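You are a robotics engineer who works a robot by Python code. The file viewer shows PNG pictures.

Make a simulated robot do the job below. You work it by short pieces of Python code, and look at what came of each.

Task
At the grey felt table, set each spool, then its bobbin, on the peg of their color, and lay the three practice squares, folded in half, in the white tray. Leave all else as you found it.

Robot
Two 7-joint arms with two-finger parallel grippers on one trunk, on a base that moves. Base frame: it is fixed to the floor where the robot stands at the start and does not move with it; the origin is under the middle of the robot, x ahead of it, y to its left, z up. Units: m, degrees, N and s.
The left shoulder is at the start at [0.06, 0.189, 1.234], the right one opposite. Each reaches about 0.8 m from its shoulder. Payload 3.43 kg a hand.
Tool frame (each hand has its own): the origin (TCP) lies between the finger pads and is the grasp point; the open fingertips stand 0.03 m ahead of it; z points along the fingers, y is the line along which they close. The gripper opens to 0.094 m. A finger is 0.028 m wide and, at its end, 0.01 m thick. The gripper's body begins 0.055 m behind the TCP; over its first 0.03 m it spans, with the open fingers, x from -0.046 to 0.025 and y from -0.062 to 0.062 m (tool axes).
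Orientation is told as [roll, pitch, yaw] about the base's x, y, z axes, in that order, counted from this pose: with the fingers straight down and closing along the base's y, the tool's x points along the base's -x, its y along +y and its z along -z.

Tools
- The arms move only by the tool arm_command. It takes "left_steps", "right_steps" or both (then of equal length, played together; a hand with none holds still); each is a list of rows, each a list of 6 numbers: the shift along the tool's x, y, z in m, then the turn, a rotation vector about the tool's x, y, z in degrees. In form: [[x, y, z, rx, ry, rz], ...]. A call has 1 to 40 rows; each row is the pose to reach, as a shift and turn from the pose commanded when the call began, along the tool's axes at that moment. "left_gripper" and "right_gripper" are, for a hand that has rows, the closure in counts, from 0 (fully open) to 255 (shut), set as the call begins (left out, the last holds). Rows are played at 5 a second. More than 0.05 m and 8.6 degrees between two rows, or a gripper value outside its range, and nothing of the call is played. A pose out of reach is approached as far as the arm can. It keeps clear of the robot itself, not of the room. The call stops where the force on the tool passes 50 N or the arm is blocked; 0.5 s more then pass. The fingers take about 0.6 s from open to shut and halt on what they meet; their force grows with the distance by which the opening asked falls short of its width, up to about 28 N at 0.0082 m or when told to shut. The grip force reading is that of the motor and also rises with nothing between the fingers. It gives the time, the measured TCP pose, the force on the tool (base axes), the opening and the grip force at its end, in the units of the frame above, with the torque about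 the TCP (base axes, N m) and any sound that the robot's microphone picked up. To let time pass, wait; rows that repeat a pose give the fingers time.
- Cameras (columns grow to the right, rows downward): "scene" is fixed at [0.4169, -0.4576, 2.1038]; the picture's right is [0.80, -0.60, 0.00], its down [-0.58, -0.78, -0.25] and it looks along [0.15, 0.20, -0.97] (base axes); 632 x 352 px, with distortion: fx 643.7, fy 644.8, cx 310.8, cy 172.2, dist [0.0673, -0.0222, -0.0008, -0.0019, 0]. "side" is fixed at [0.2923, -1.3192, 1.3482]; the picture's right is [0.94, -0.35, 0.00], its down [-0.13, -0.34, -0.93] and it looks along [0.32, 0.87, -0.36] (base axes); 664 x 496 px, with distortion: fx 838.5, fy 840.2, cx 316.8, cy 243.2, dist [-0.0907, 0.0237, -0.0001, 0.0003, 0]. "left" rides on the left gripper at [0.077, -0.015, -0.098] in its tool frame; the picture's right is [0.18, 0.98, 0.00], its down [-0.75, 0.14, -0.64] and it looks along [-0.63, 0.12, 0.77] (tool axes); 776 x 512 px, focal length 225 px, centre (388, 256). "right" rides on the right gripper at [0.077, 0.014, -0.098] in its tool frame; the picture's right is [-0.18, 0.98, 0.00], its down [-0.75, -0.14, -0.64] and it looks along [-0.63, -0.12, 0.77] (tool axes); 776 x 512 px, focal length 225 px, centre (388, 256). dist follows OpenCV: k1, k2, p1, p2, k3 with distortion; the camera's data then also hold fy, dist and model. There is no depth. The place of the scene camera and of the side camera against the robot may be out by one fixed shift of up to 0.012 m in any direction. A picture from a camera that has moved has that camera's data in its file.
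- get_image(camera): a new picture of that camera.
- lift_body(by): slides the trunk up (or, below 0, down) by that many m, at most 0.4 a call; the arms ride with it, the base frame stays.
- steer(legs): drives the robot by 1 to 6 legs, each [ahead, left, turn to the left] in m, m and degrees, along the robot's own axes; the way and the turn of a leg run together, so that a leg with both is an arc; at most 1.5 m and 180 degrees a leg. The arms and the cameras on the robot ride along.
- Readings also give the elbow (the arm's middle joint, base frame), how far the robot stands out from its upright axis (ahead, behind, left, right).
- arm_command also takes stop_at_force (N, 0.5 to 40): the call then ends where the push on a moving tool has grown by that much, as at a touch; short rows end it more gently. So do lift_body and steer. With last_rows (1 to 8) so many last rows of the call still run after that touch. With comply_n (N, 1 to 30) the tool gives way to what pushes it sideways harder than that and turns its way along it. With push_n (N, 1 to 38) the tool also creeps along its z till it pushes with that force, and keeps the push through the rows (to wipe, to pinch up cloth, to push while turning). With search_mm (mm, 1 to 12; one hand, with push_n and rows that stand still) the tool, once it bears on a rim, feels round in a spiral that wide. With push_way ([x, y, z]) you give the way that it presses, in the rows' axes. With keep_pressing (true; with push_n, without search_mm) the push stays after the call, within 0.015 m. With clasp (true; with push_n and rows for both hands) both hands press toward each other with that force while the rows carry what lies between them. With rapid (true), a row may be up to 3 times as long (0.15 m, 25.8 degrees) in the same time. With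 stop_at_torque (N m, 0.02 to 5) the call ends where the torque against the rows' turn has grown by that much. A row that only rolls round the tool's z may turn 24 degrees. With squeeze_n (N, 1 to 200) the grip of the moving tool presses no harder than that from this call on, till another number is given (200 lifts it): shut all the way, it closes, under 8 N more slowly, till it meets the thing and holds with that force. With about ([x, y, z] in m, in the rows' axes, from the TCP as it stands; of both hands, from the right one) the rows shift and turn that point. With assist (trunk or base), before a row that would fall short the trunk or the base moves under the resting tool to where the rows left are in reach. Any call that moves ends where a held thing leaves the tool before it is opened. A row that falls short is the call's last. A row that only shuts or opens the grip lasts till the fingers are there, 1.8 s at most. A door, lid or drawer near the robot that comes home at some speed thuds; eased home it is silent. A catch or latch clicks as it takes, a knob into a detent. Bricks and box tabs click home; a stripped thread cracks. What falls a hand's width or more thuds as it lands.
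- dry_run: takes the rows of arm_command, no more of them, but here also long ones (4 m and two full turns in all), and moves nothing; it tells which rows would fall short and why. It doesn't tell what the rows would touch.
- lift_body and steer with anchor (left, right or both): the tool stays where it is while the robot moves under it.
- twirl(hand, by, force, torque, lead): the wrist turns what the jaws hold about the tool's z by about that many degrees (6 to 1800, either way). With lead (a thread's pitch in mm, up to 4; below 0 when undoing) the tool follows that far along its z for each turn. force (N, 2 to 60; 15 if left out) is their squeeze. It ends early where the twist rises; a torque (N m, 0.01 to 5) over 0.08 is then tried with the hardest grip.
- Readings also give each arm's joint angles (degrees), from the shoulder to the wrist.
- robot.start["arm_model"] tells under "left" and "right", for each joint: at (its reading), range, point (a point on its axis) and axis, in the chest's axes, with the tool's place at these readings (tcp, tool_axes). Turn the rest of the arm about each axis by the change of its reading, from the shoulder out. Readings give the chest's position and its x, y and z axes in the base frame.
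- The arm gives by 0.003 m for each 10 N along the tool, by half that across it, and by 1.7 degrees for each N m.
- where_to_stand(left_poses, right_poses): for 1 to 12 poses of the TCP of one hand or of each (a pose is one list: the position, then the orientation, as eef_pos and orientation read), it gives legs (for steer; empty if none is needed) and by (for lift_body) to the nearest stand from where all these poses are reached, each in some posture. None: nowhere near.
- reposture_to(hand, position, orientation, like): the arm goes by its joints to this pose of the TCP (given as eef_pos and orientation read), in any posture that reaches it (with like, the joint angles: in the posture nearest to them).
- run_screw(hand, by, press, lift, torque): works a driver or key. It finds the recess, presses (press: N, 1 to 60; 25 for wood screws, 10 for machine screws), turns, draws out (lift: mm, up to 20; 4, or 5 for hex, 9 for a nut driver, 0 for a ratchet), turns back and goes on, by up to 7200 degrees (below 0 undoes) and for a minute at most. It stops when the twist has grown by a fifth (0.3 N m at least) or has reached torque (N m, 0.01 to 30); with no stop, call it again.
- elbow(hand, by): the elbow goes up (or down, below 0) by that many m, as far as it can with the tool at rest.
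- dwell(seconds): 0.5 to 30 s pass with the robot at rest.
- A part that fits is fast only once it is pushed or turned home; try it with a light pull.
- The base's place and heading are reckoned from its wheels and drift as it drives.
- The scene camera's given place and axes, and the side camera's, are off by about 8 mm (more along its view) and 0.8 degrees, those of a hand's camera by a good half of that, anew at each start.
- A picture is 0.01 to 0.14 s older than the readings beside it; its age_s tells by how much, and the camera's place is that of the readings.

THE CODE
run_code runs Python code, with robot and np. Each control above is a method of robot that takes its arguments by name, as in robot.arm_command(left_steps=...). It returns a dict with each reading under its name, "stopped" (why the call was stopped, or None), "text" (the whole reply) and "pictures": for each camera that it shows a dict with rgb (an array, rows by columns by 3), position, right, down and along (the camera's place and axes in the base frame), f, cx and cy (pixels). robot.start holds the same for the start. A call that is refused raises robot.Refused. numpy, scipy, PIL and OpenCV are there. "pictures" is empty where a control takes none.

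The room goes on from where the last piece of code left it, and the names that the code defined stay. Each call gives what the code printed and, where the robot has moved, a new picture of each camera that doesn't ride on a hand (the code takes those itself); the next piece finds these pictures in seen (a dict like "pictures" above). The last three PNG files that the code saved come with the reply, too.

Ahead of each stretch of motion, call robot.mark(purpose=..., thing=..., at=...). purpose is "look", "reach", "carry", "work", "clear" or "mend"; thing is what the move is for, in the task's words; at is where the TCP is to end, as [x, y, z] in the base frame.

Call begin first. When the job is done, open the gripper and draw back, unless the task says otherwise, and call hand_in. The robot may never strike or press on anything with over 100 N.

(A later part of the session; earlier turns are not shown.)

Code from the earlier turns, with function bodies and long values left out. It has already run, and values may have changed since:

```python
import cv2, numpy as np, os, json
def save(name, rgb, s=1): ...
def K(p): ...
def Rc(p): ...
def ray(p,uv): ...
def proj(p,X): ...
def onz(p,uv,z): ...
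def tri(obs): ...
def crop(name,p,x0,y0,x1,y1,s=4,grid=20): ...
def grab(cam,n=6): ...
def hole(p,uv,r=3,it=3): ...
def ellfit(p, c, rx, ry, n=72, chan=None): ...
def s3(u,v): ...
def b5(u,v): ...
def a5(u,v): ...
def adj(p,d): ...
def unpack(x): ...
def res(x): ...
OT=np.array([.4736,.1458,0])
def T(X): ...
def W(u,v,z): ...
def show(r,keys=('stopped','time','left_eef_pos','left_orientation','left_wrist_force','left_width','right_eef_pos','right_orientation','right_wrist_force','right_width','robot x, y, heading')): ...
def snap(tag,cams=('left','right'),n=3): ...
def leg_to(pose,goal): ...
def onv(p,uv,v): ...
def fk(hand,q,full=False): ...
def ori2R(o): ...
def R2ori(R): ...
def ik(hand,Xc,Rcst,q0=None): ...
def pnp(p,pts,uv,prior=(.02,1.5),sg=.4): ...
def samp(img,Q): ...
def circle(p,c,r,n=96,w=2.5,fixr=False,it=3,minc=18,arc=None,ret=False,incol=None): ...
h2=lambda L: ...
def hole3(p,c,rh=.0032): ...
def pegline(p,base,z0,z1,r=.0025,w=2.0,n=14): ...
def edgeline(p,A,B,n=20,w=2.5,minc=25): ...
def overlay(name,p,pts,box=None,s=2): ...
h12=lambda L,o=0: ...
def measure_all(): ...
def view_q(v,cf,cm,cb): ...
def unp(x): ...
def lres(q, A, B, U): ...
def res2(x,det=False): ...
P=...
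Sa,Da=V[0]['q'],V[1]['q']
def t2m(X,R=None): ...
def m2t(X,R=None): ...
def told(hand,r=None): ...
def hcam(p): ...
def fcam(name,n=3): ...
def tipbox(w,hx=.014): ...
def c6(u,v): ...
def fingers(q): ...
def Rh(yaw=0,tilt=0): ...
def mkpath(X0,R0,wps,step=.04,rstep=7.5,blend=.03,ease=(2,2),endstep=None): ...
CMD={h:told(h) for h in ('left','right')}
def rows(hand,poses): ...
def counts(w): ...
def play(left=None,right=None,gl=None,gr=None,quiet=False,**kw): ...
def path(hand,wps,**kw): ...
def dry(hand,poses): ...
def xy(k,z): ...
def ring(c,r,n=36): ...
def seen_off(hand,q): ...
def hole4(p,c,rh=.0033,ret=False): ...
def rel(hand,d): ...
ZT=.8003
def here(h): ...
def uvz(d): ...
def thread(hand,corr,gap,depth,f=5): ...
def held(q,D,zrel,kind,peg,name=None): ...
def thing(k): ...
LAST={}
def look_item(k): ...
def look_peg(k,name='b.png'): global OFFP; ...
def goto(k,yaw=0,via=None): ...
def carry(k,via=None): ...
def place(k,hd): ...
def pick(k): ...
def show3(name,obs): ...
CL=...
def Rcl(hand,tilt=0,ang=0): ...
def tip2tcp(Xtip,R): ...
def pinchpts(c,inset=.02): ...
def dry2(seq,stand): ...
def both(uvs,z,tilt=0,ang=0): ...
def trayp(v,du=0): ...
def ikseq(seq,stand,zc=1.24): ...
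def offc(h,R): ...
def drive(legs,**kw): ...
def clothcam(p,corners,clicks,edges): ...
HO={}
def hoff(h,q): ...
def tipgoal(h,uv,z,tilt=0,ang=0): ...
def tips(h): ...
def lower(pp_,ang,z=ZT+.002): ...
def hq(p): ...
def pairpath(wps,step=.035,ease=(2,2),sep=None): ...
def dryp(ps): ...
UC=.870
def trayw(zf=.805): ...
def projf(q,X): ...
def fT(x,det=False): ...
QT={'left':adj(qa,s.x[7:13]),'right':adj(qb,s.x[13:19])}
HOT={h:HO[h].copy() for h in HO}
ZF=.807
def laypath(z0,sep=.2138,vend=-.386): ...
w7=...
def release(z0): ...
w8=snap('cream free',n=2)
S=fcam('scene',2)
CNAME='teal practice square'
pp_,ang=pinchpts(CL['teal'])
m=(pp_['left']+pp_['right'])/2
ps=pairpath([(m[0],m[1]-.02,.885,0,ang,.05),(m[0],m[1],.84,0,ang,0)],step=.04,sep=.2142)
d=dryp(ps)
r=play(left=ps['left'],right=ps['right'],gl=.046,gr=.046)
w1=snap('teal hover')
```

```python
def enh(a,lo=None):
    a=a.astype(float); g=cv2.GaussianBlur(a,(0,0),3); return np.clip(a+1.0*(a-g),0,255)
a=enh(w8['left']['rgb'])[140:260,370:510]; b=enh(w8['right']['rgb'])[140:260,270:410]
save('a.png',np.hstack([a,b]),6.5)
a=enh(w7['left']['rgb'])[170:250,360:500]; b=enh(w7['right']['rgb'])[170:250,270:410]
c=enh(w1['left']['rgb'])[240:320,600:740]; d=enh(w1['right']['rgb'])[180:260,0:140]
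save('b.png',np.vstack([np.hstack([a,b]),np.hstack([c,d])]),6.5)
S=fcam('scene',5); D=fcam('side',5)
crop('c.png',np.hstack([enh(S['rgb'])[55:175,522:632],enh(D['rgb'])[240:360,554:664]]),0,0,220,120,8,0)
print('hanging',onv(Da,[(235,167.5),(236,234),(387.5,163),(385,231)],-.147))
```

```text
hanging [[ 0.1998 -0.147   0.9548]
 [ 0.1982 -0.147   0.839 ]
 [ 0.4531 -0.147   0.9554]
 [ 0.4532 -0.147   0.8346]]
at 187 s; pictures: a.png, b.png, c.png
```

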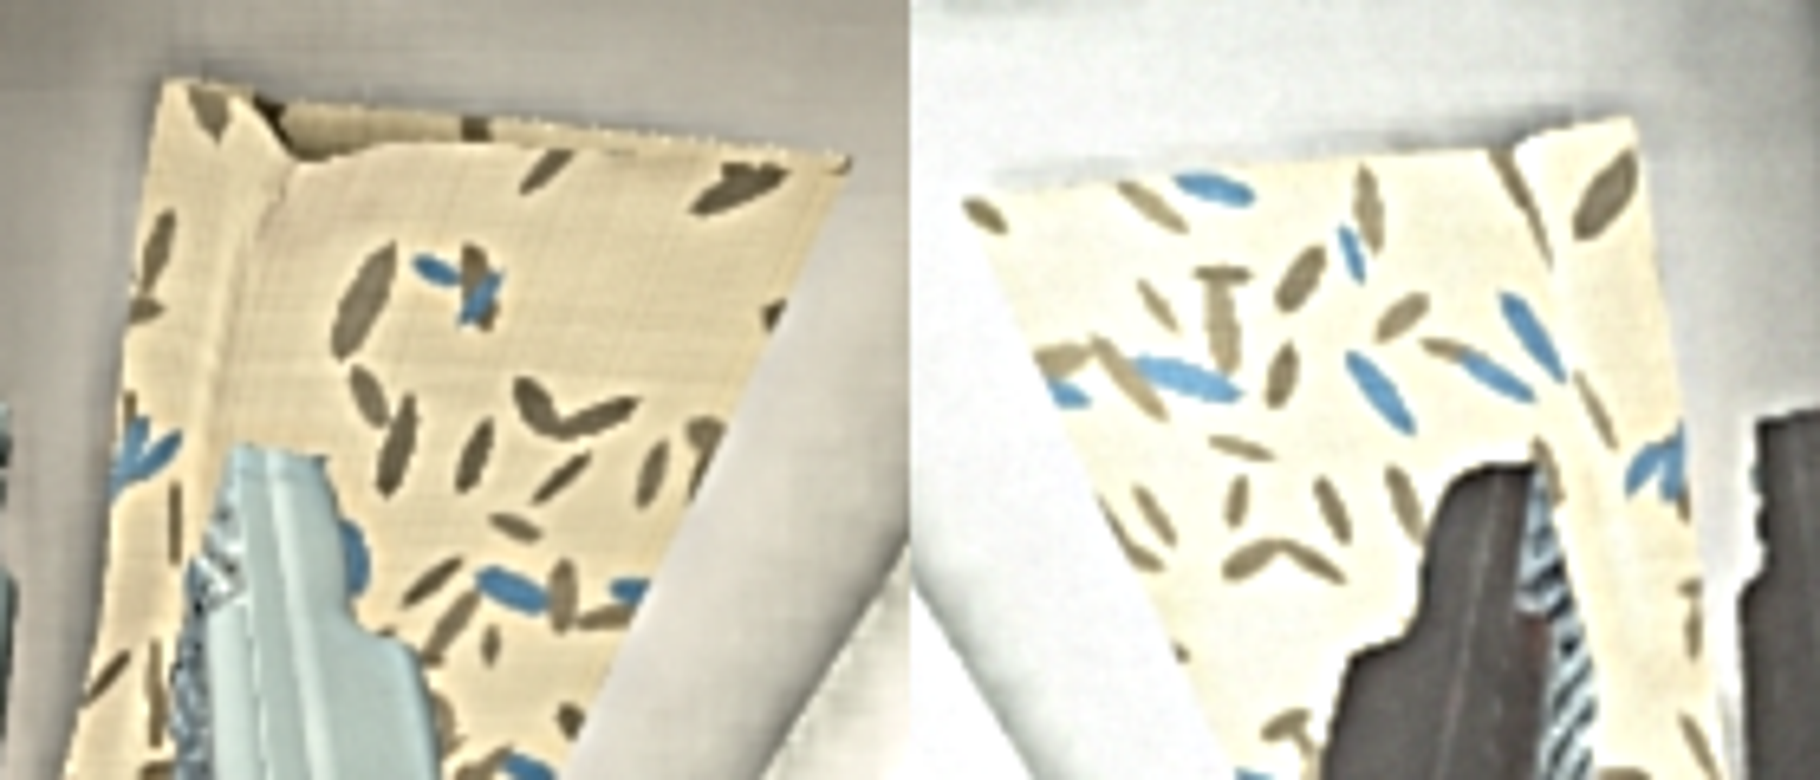

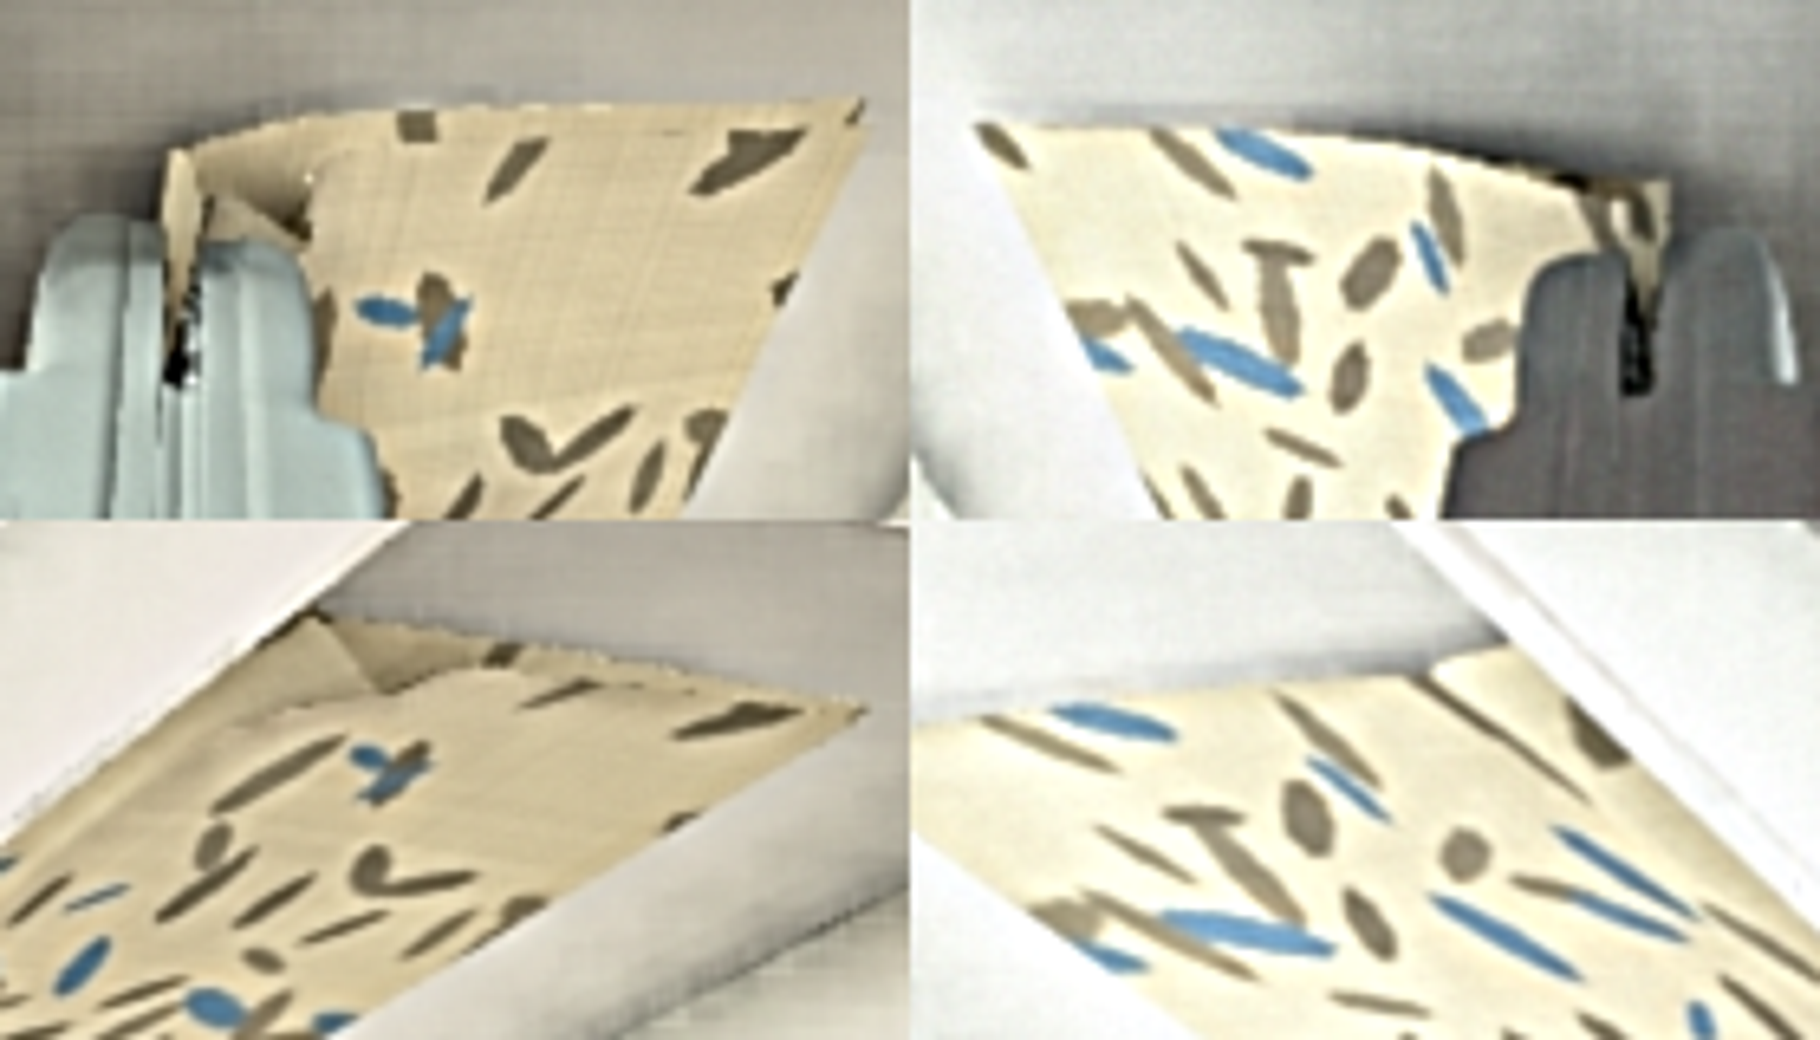

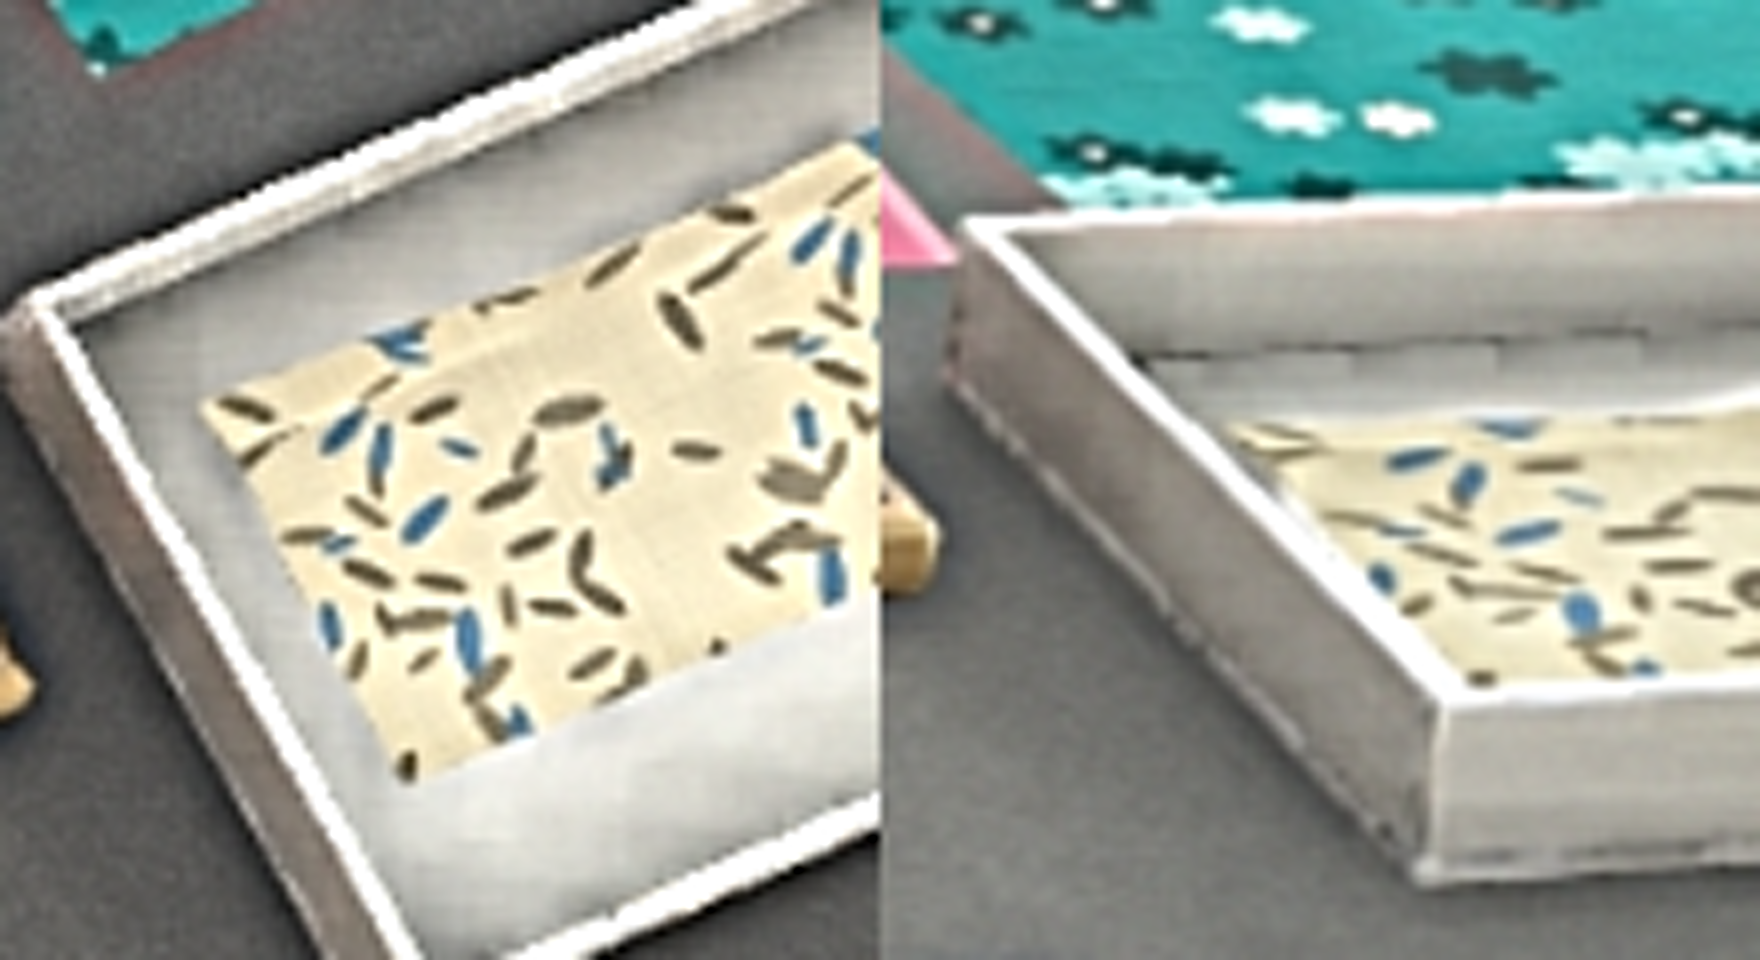

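```python
for nm,a,b in (('bird',(571.3,97.6),(632.3,293.0)),('leaf',(552.1,105.5),(604.8,293.6)),('blue1',(564.4,108.5),(620.5,297)),('blue2',(574.6,119.5),(634.5,306)),('blue3',(579.9,134.5),(641.3,316))):
    show3(nm,[(S,a),(D,b)])
def corner_refine(p,guess,q):
    return guess
qL=pnp(hq(w1['left']),[P['c3b'],P['c3c']],h2([(402,269),(1100,398)]),prior=(.006,.1),sg=.5)[0]
qR=pnp(hq(w1['right']),[P['c3a'],P['c3d'],P['c2b'],P['c2c']],h2([(1130,286),(467,409),(1148,228),(413,323)]),prior=(.006,.1),sg=.5)[0]
for h,q,ks,uv in (('left',qL,['c3b','c3c'],[(402,269),(1100,398)]),('right',qR,['c3d','c3a'],[(467,409),(1130,286)])):
    X,R=fingers(q); C=onz(q,h2(uv),ZT); print(h,'tips',T(X+R[:,2]*.03),'corners',T(C).round(4).tolist(),'mid',T(C.mean(0)),'len',np.linalg.norm(C[0]-C[1]).round(4),'goal',pp_[h],R2ori(R))
hoff('left',qL); hoff('right',qR); print(HO)
```

```text
bird [ 0.7966 -0.3777  0.8054] [[0.5, -0.1], [-0.6, 0.2]]
leaf [ 0.7513 -0.3772  0.8065] [[0.5, -0.1], [-0.6, 0.2]]
blue1 [ 0.77   -0.3933  0.8075] [[0.1, -0.0], [-0.1, 0.0]]
blue2 [ 0.7783 -0.4229  0.8059] [[0.2, -0.0], [-0.2, 0.1]]
blue3 [ 0.7724 -0.4559  0.8058] [[0.3, -0.1], [-0.4, 0.1]]
left tips [ 0.9916 -0.1426  0.8385] corners [[1.0081, -0.0142, 0.8003], [1.0179, -0.2672, 0.8003]] mid [ 1.013  -0.1407  0.8003] len 0.2532 goal [ 0.993  -0.1416] [ -0.1683  -0.2191 168.236 ]
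right tips [ 0.777  -0.1522  0.8411] corners [[0.7625, -0.2775, 0.8003], [0.7544, -0.0242, 0.8003]] mid [ 0.7585 -0.1508  0.8003] len 0.2535 goal [ 0.779  -0.1495] [  0.1237   0.2522 -11.6023]
{'left': array([ 0.005 ,  0.0026, -0.0017]), 'right': array([0.0085, 0.0003, 0.0011])}
at 187 s; pictures: none, as the robot has not moved
```

```python
pp_={'left':np.array([.993,-.1415]),'right':np.array([.7785,-.150])}; ang=2.2
def pinch():
    r=lower(pp_,ang,ZT+.0025); assert r['stopped'] is None
    r=play(left=[CMD['left']]*4,right=[CMD['right']]*4,push_n=4); print(tips('left'),tips('right'))
    assert min(r['left_wrist_force'][2],r['right_wrist_force'][2])>2.3
    robot.mark(purpose='work',thing=CNAME,at=told('right')[0].round(3).tolist())
    r=play(left=[CMD['left']]*5,right=[CMD['right']]*5,gl=0,gr=0,push_n=4); print(tips('left'),tips('right'),r['left_joint angles'])
    w=snap('pinch',n=2)
    a=np.hstack([w['left']['rgb'][110:330,170:600],w['right']['rgb'][110:330,170:600]]); save('a.png',a,2.2)
    return w
w3=pinch()
```

```text
left t 188.6 rows 4 T [ 0.9971 -0.1382  0.8309] err [ 0.  -0.1  0.6] rot [ 0.3  0.1 -0.4] F [-0.3, 0.0, 0.5] w 0.0458 0.0 stop None
right t 188.6 rows 4 T [ 0.7856 -0.1482  0.8337] err [-0.9  0.2  0.7] rot [0.1 0.1 0. ] F [0.2, -0.3, 0.0] w 0.0458 0.0 stop None
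   >> left joints allow a turn about the tool's z of: [210.0, -360.0]
   >> right joints allow a turn about the tool's z of: [210.0, -140.0]
left t 189.5 rows 4 T [ 0.9962 -0.1377  0.8295] err [-0.8  0.6 -0.8] rot [ 0.2  0.1 -0.4] F [0.4, -0.7, 3.4] w 0.0458 0.1 stop None
right t 189.5 rows 4 T [ 0.7855 -0.1486  0.8318] err [-1.1 -0.2 -1.2] rot [-0.  0.  0.] F [-1.6, -0.4, 7.1] w 0.0458 0.1 stop None
   >> left_mean force: [0.01, -0.08, 2.28]
   >> right_mean force: [-0.26, -0.26, 2.25]
   >> left joints allow a turn about the tool's z of: [210.0, -360.0]
   >> right joints allow a turn about the tool's z of: [210.0, -140.0]
[ 0.9918 -0.1414  0.8012] [ 0.7773 -0.1509  0.8008]
left t 192.1 rows 5 T [ 0.9963 -0.1376  0.8295] err [0.2 0.1 0. ] rot [ 0.1 -0.1  0.4] F [1.0, 1.1, 9.1] w 0.0018 28.1 stop None
right t 192.1 rows 5 T [ 0.7856 -0.1483  0.8318] err [0.2 0.3 0. ] rot [-0.  -0.1 -0. ] F [0.7, 0.3, 4.0] w 0.0018 27.5 stop None
   >> left_mean force: [0.75, 0.41, 4.13]
   >> right_mean force: [0.4, 0.01, 3.72]
   >> left joints allow a turn about the tool's z of: [210.0, -360.0]
   >> right joints allow a turn about the tool's z of: [210.0, -140.0]
[ 0.992  -0.1412  0.8012] [ 0.7774 -0.1505  0.8008] [31.2, 24.3, 81.2, 74.9, 8.7, -0.4, -128.6]
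at 192 s; pictures: scene, side, a.png
```

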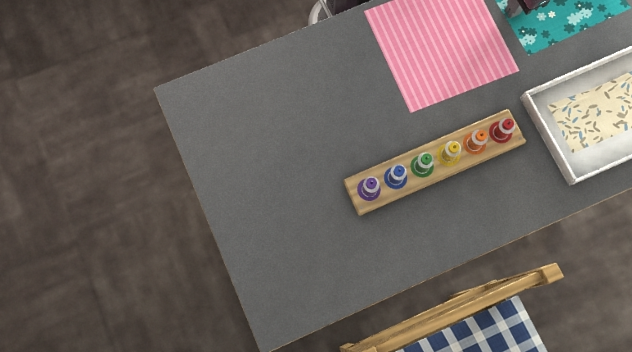

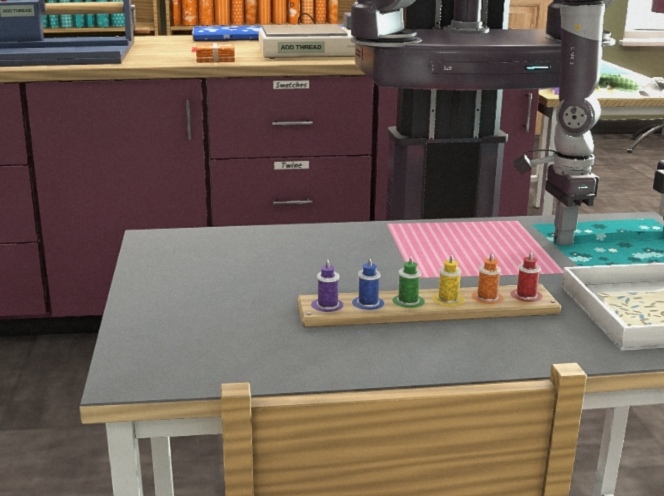

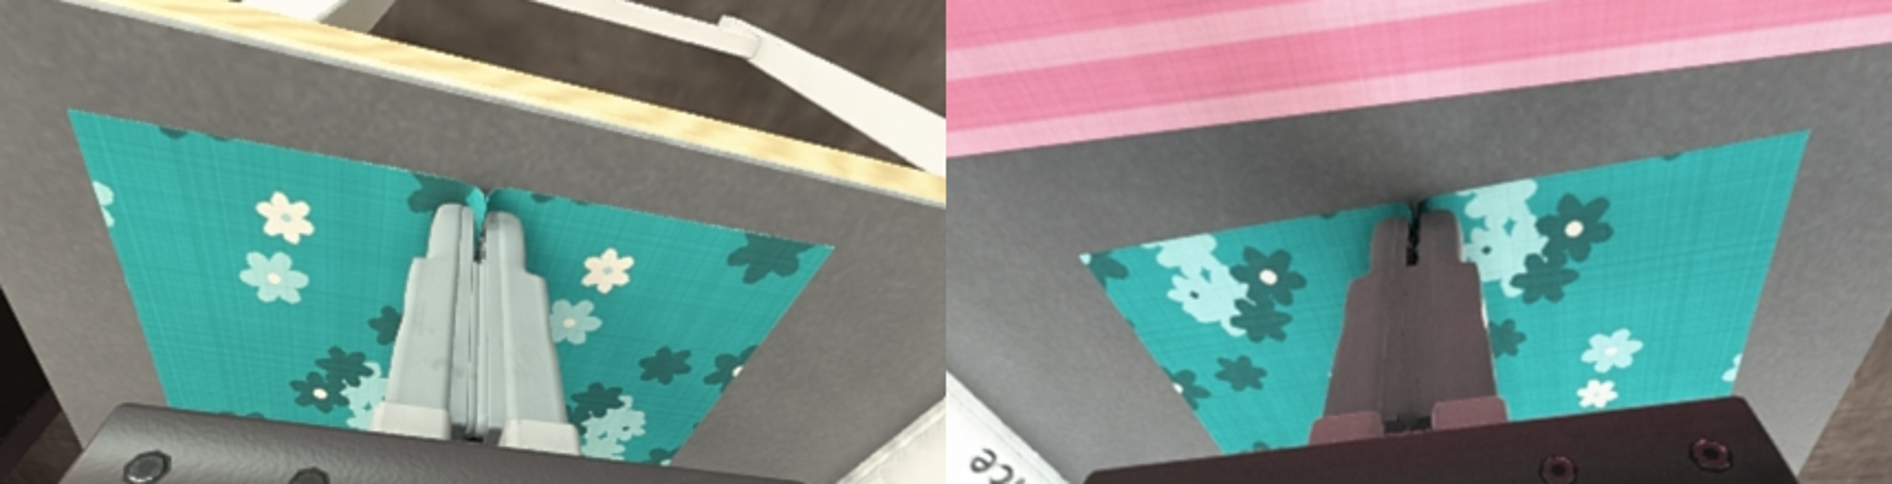

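```python
def pairpath2(wps,HO2,f0,f1,**kw):
    ps=pairpath(wps,**kw); n=len(ps['left'])
    for h in ps:
        d=m2t(OT+HO2[h])-m2t(OT+HO[h])
        ps[h]=[(X+d*np.clip(((i+1)/n-f0)/(f1-f0),0,1),R) for i,(X,R) in enumerate(ps[h])]
    return ps
def liftcarry(mid,vfar,z0):
    for h in CMD: CMD[h]=(told(h)[0]-[.0003,.0003,.0015],m2t(np.zeros(3),Rcl(h,0,ang))[1])
    m=(tips('left')+tips('right'))/2; sep=np.linalg.norm((tips('left')-tips('right'))[:2])-.0006
    ps=pairpath2([(m[0],m[1],.966,0,ang,.045)]+mid+[(UC-.002,vfar+.016,.966,16,0,.04),(UC-.002,vfar,z0+.121,18,0,0)],HOT,.35,.9,step=.028,sep=sep)
    d=dryp(ps); print(len(ps['left']),d); assert d.startswith('every')
    robot.mark(purpose='carry',thing=CNAME,at=ps['right'][-1][0].round(3).tolist())
    r=play(left=ps['left'],right=ps['right'])
    for h in HO: HO[h]=HOT[h].copy()
    print(tips('left'),tips('right'),sep); LAST['sep']=sep
    w=snap('at tray',n=2)
    a=np.hstack([w['left']['rgb'][60:330,100:480],w['right']['rgb'][60:330,300:680]]); save('a.png',a,2.5)
    return r
r=liftcarry([],-.521,.808)
```

```text
21 every row is in reach
left t 196.8 rows 21 T [ 0.9784 -0.5097  0.9537] err [-0.2 -0.5  0.1] rot [0.3 0.1 0. ] F [0.4, -0.4, -0.2] w 0.0018 27.9 stop None
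right t 196.8 rows 21 T [ 0.7681 -0.5121  0.9588] err [-0.4  0.1  0.1] rot [ 0.   0.1 -0.1] F [0.0, -0.2, -0.3] w 0.0018 28.3 stop None
   >> left joints allow a turn about the tool's z of: [60.0, -280.0]
   >> right joints allow a turn about the tool's z of: [220.0, -110.0]
[ 0.9747 -0.5218  0.9283] [ 0.7602 -0.5214  0.9283] 0.2141923728117941
at 197 s; pictures: scene, side, a.png
```

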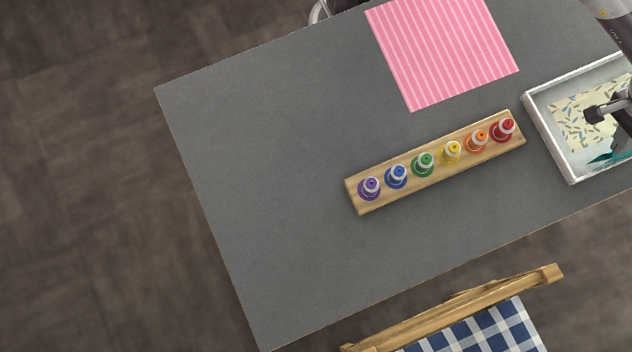

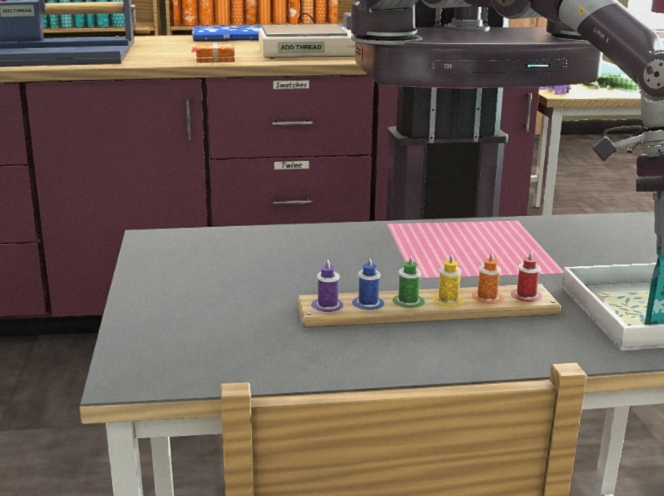

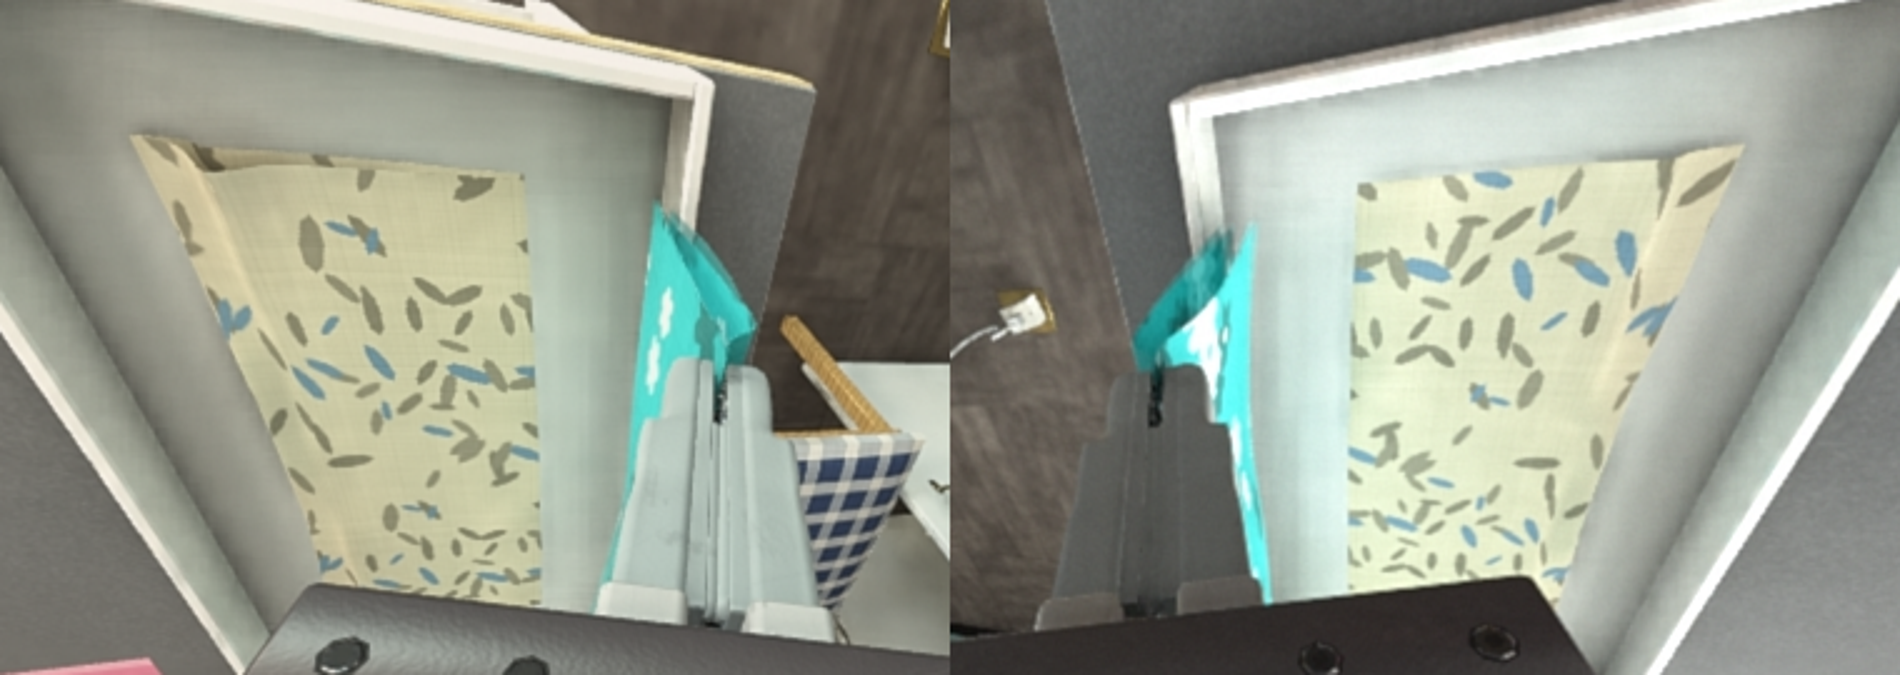

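```python
def lay(z0,dv):
    ve=-.386+dv
    ps=pairpath([(UC-.002,-.503+dv,z0+.110,18,0,.008),(UC-.002,-.468+dv,z0+.088,19,0,.02),(UC-.002,-.428+dv,z0+.052,21,0,.02),(UC-.002,ve-.016,z0+.022,22,0,.012),(UC-.002,ve,z0+.011,22,0,0)],step=.019,sep=LAST['sep'])
    d=dryp(ps); assert d.startswith('every'),d
    robot.mark(purpose='carry',thing=CNAME,at=ps['right'][-1][0].round(3).tolist())
    r=play(left=ps['left'],right=ps['right']); print(tips('left'),tips('right'))
    w=snap('laid',n=2)
    a=np.hstack([w['left']['rgb'][110:330,280:580],w['right']['rgb'][110:330,200:500]]); save('a.png',a,3)
    return r
r=lay(.809,-.006)
```

```text
left t 200.4 rows 11 T [ 0.9783 -0.3777  0.8435] err [-0.1  0.5 -0.4] rot [ 0.1 -0.1 -0.1] F [0.1, -1.4, 0.1] w 0.0018 27.8 stop None
right t 200.4 rows 11 T [ 0.7688 -0.3806  0.8486] err [ 0.5  0.4 -0.5] rot [ 0.1  0.  -0.1] F [-0.2, 0.2, -0.3] w 0.0018 28.1 stop None
   >> left joints allow a turn about the tool's z of: [40.0, -360.0]
   >> right joints allow a turn about the tool's z of: [200.0, -180.0]
[ 0.9746 -0.3918  0.8187] [ 0.761  -0.3918  0.8187]
at 201 s; pictures: scene, side, a.png
```

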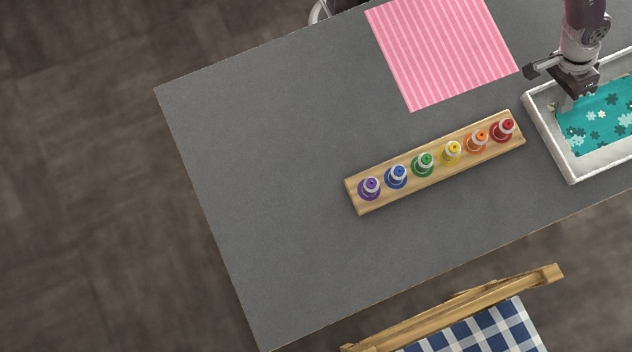

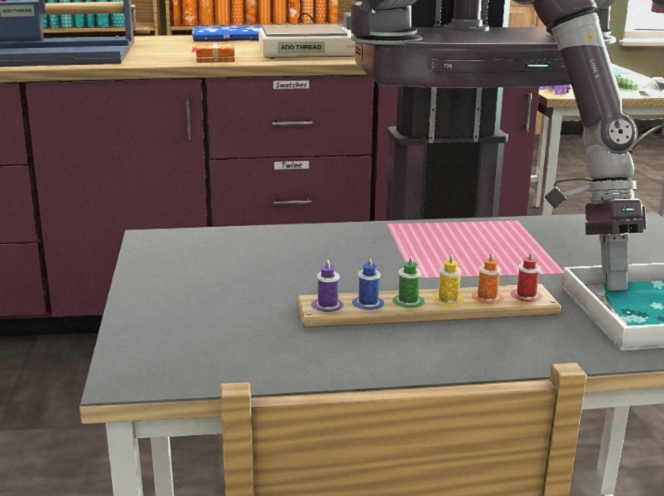

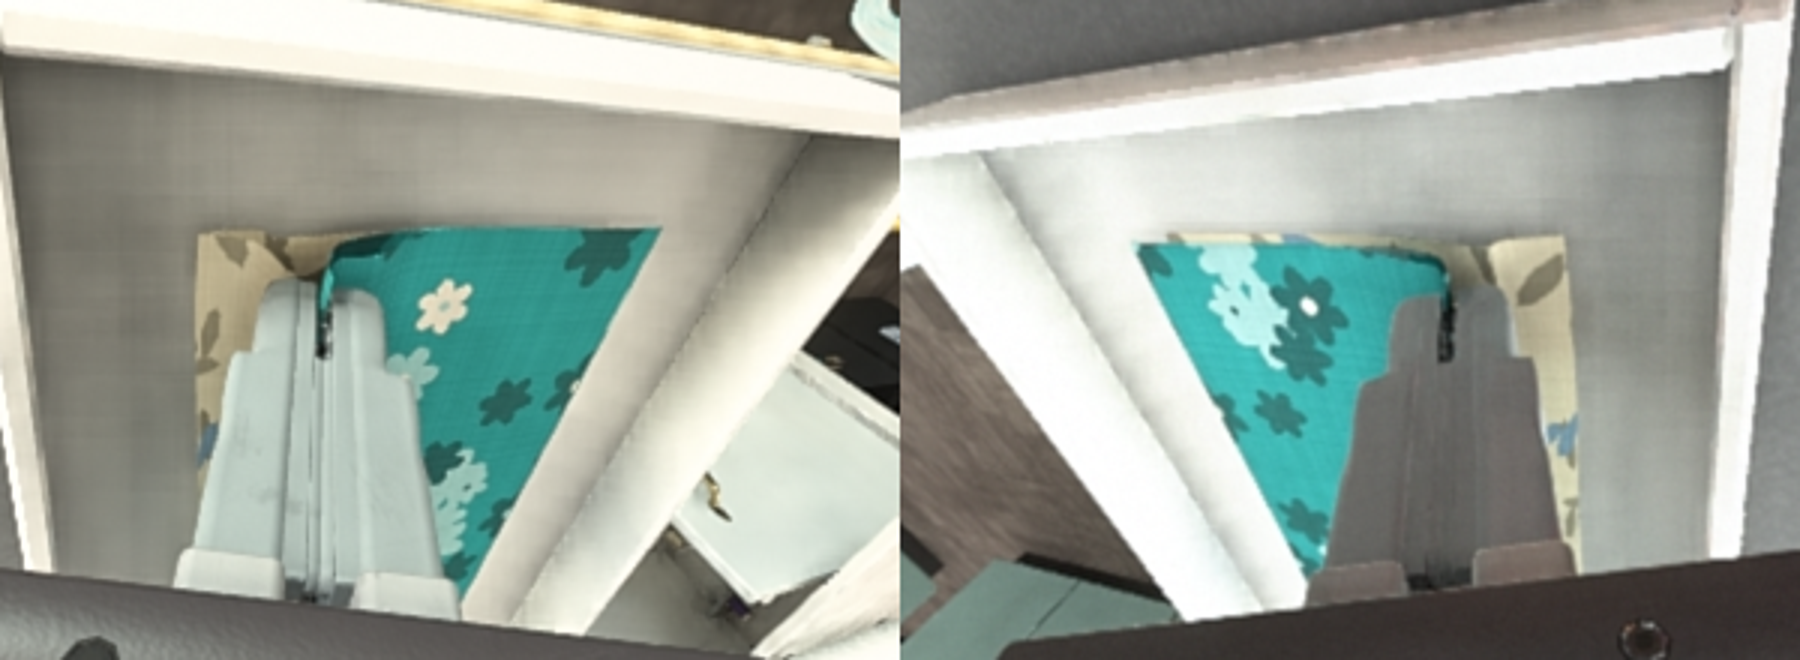

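```python
r=release(.809); print(tips('left'),tips('right'))
w8=snap('teal free',n=2)
a=np.hstack([w8['left']['rgb'][80:330,330:620],w8['right']['rgb'][80:330,170:460]]); save('a.png',a,3.2)
```

```text
left t 202.9 rows 7 T [ 0.9783 -0.3492  0.9187] err [ 0.1 -0.2 -0.9] rot [0.1 0.  0. ] F [-0.2, -0.7, -0.1] w 0.0198 0.0 stop None
right t 202.9 rows 7 T [ 0.7682 -0.3519  0.9251] err [-0.3  0.1  0.3] rot [-0.2 -0.1 -0.2] F [0.7, -0.4, 0.0] w 0.0198 0.0 stop None
   >> left joints allow a turn about the tool's z of: [50.0, -310.0]
   >> right joints allow a turn about the tool's z of: [210.0, -130.0]
[ 0.9746 -0.3574  0.8923] [ 0.7605 -0.3573  0.8936]
at 204 s; pictures: scene, side, a.png
```

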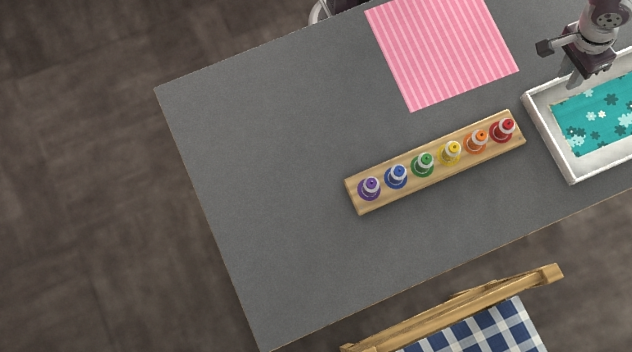

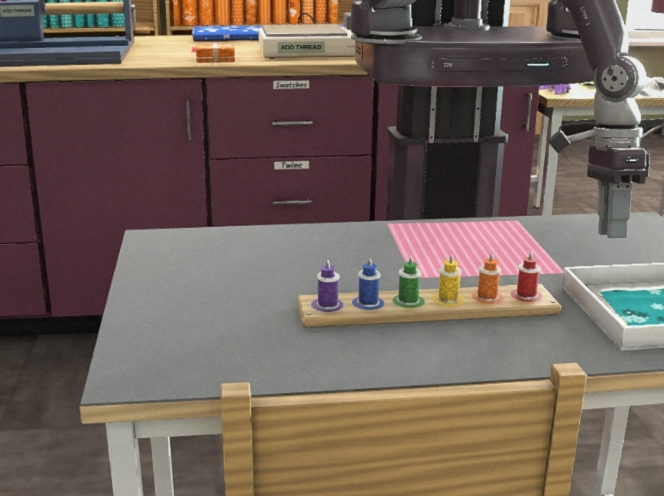

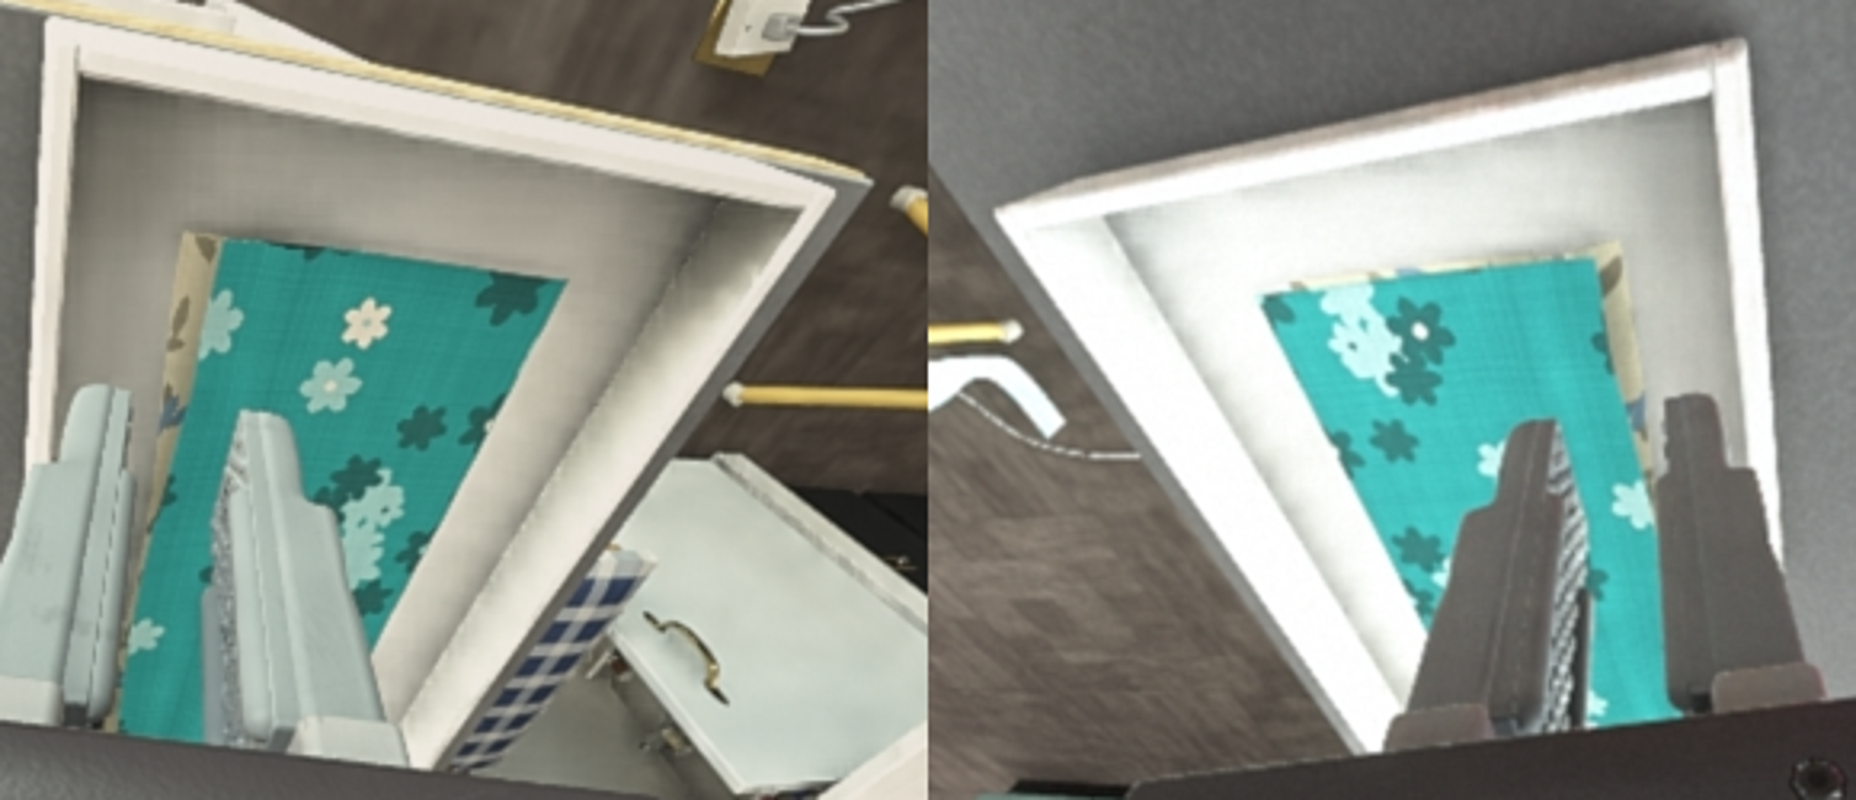

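```python
CNAME='pink practice square'
pp_,ang=pinchpts(CL['pink']); m=(pp_['left']+pp_['right'])/2
HOP={'left':np.array([.0075,.003,-.002]),'right':np.array([.0045,-.002,-.0003])}
ps=pairpath2([(.78,-.25,.895,0,-1,.06),(m[0]+.01,m[1]-.005,.88,0,ang,.035),(m[0],m[1],.84,0,ang,0)],HOP,0,.8,step=.04,sep=.214); d=dryp(ps); print(d); assert d.startswith('every')
robot.mark(purpose='reach',thing=CNAME,at=ps['right'][-1][0].round(3).tolist())
r=play(left=ps['left'],right=ps['right'],gl=.046,gr=.046); HO.update({h:HOP[h].copy() for h in HOP}); print(tips('left'),tips('right'),r['left_joint angles'],r['right_joint angles'])
w1=snap('pink hover')
save('a.png',w1['left']['rgb'][:380],2); save('b.png',w1['right']['rgb'][:380],2)
for h in w1: print(h,{k:((proj(hq(w1[h]),P[k])+.5)*2).round(0).tolist() for k in('c2a','c2b','c2c','c2d')})
```

```text
every row is in reach
left t 207.7 rows 11 T [ 0.7195 -0.1465  0.8671] err [ 0.3 -0.3 -0.1] rot [-0.  -0.1 -0.2] F [0.0, -0.3, 1.1] w 0.0458 0.1 stop None
right t 207.7 rows 11 T [ 0.5041 -0.144   0.8688] err [ 0.6  0.3 -0.1] rot [-0.1  0.1  0. ] F [0.4, -0.2, 0.0] w 0.0458 0.0 stop None
   >> left joints allow a turn about the tool's z of: [270.0, -360.0]
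   >> right joints allow a turn about the tool's z of: [250.0, -80.0]
[ 0.7129 -0.1512  0.8391] [ 0.4992 -0.1432  0.8391] [-35.7, 26.4, 66.2, 88.4, 4.2, -1.2, -61.6] [-3.5, 48.8, 33.1, 122.1, 0.3, -24.3, -83.9]
left {'c2a': [533.0, 671.0], 'c2b': [404.0, 272.0], 'c2c': [1092.0, 406.0], 'c2d': [883.0, 705.0]}
right {'c2a': [1132.0, 284.0], 'c2b': [1017.0, 679.0], 'c2c': [668.0, 709.0], 'c2d': [459.0, 408.0]}
at 208 s; pictures: scene, side, a.png, b.png
```

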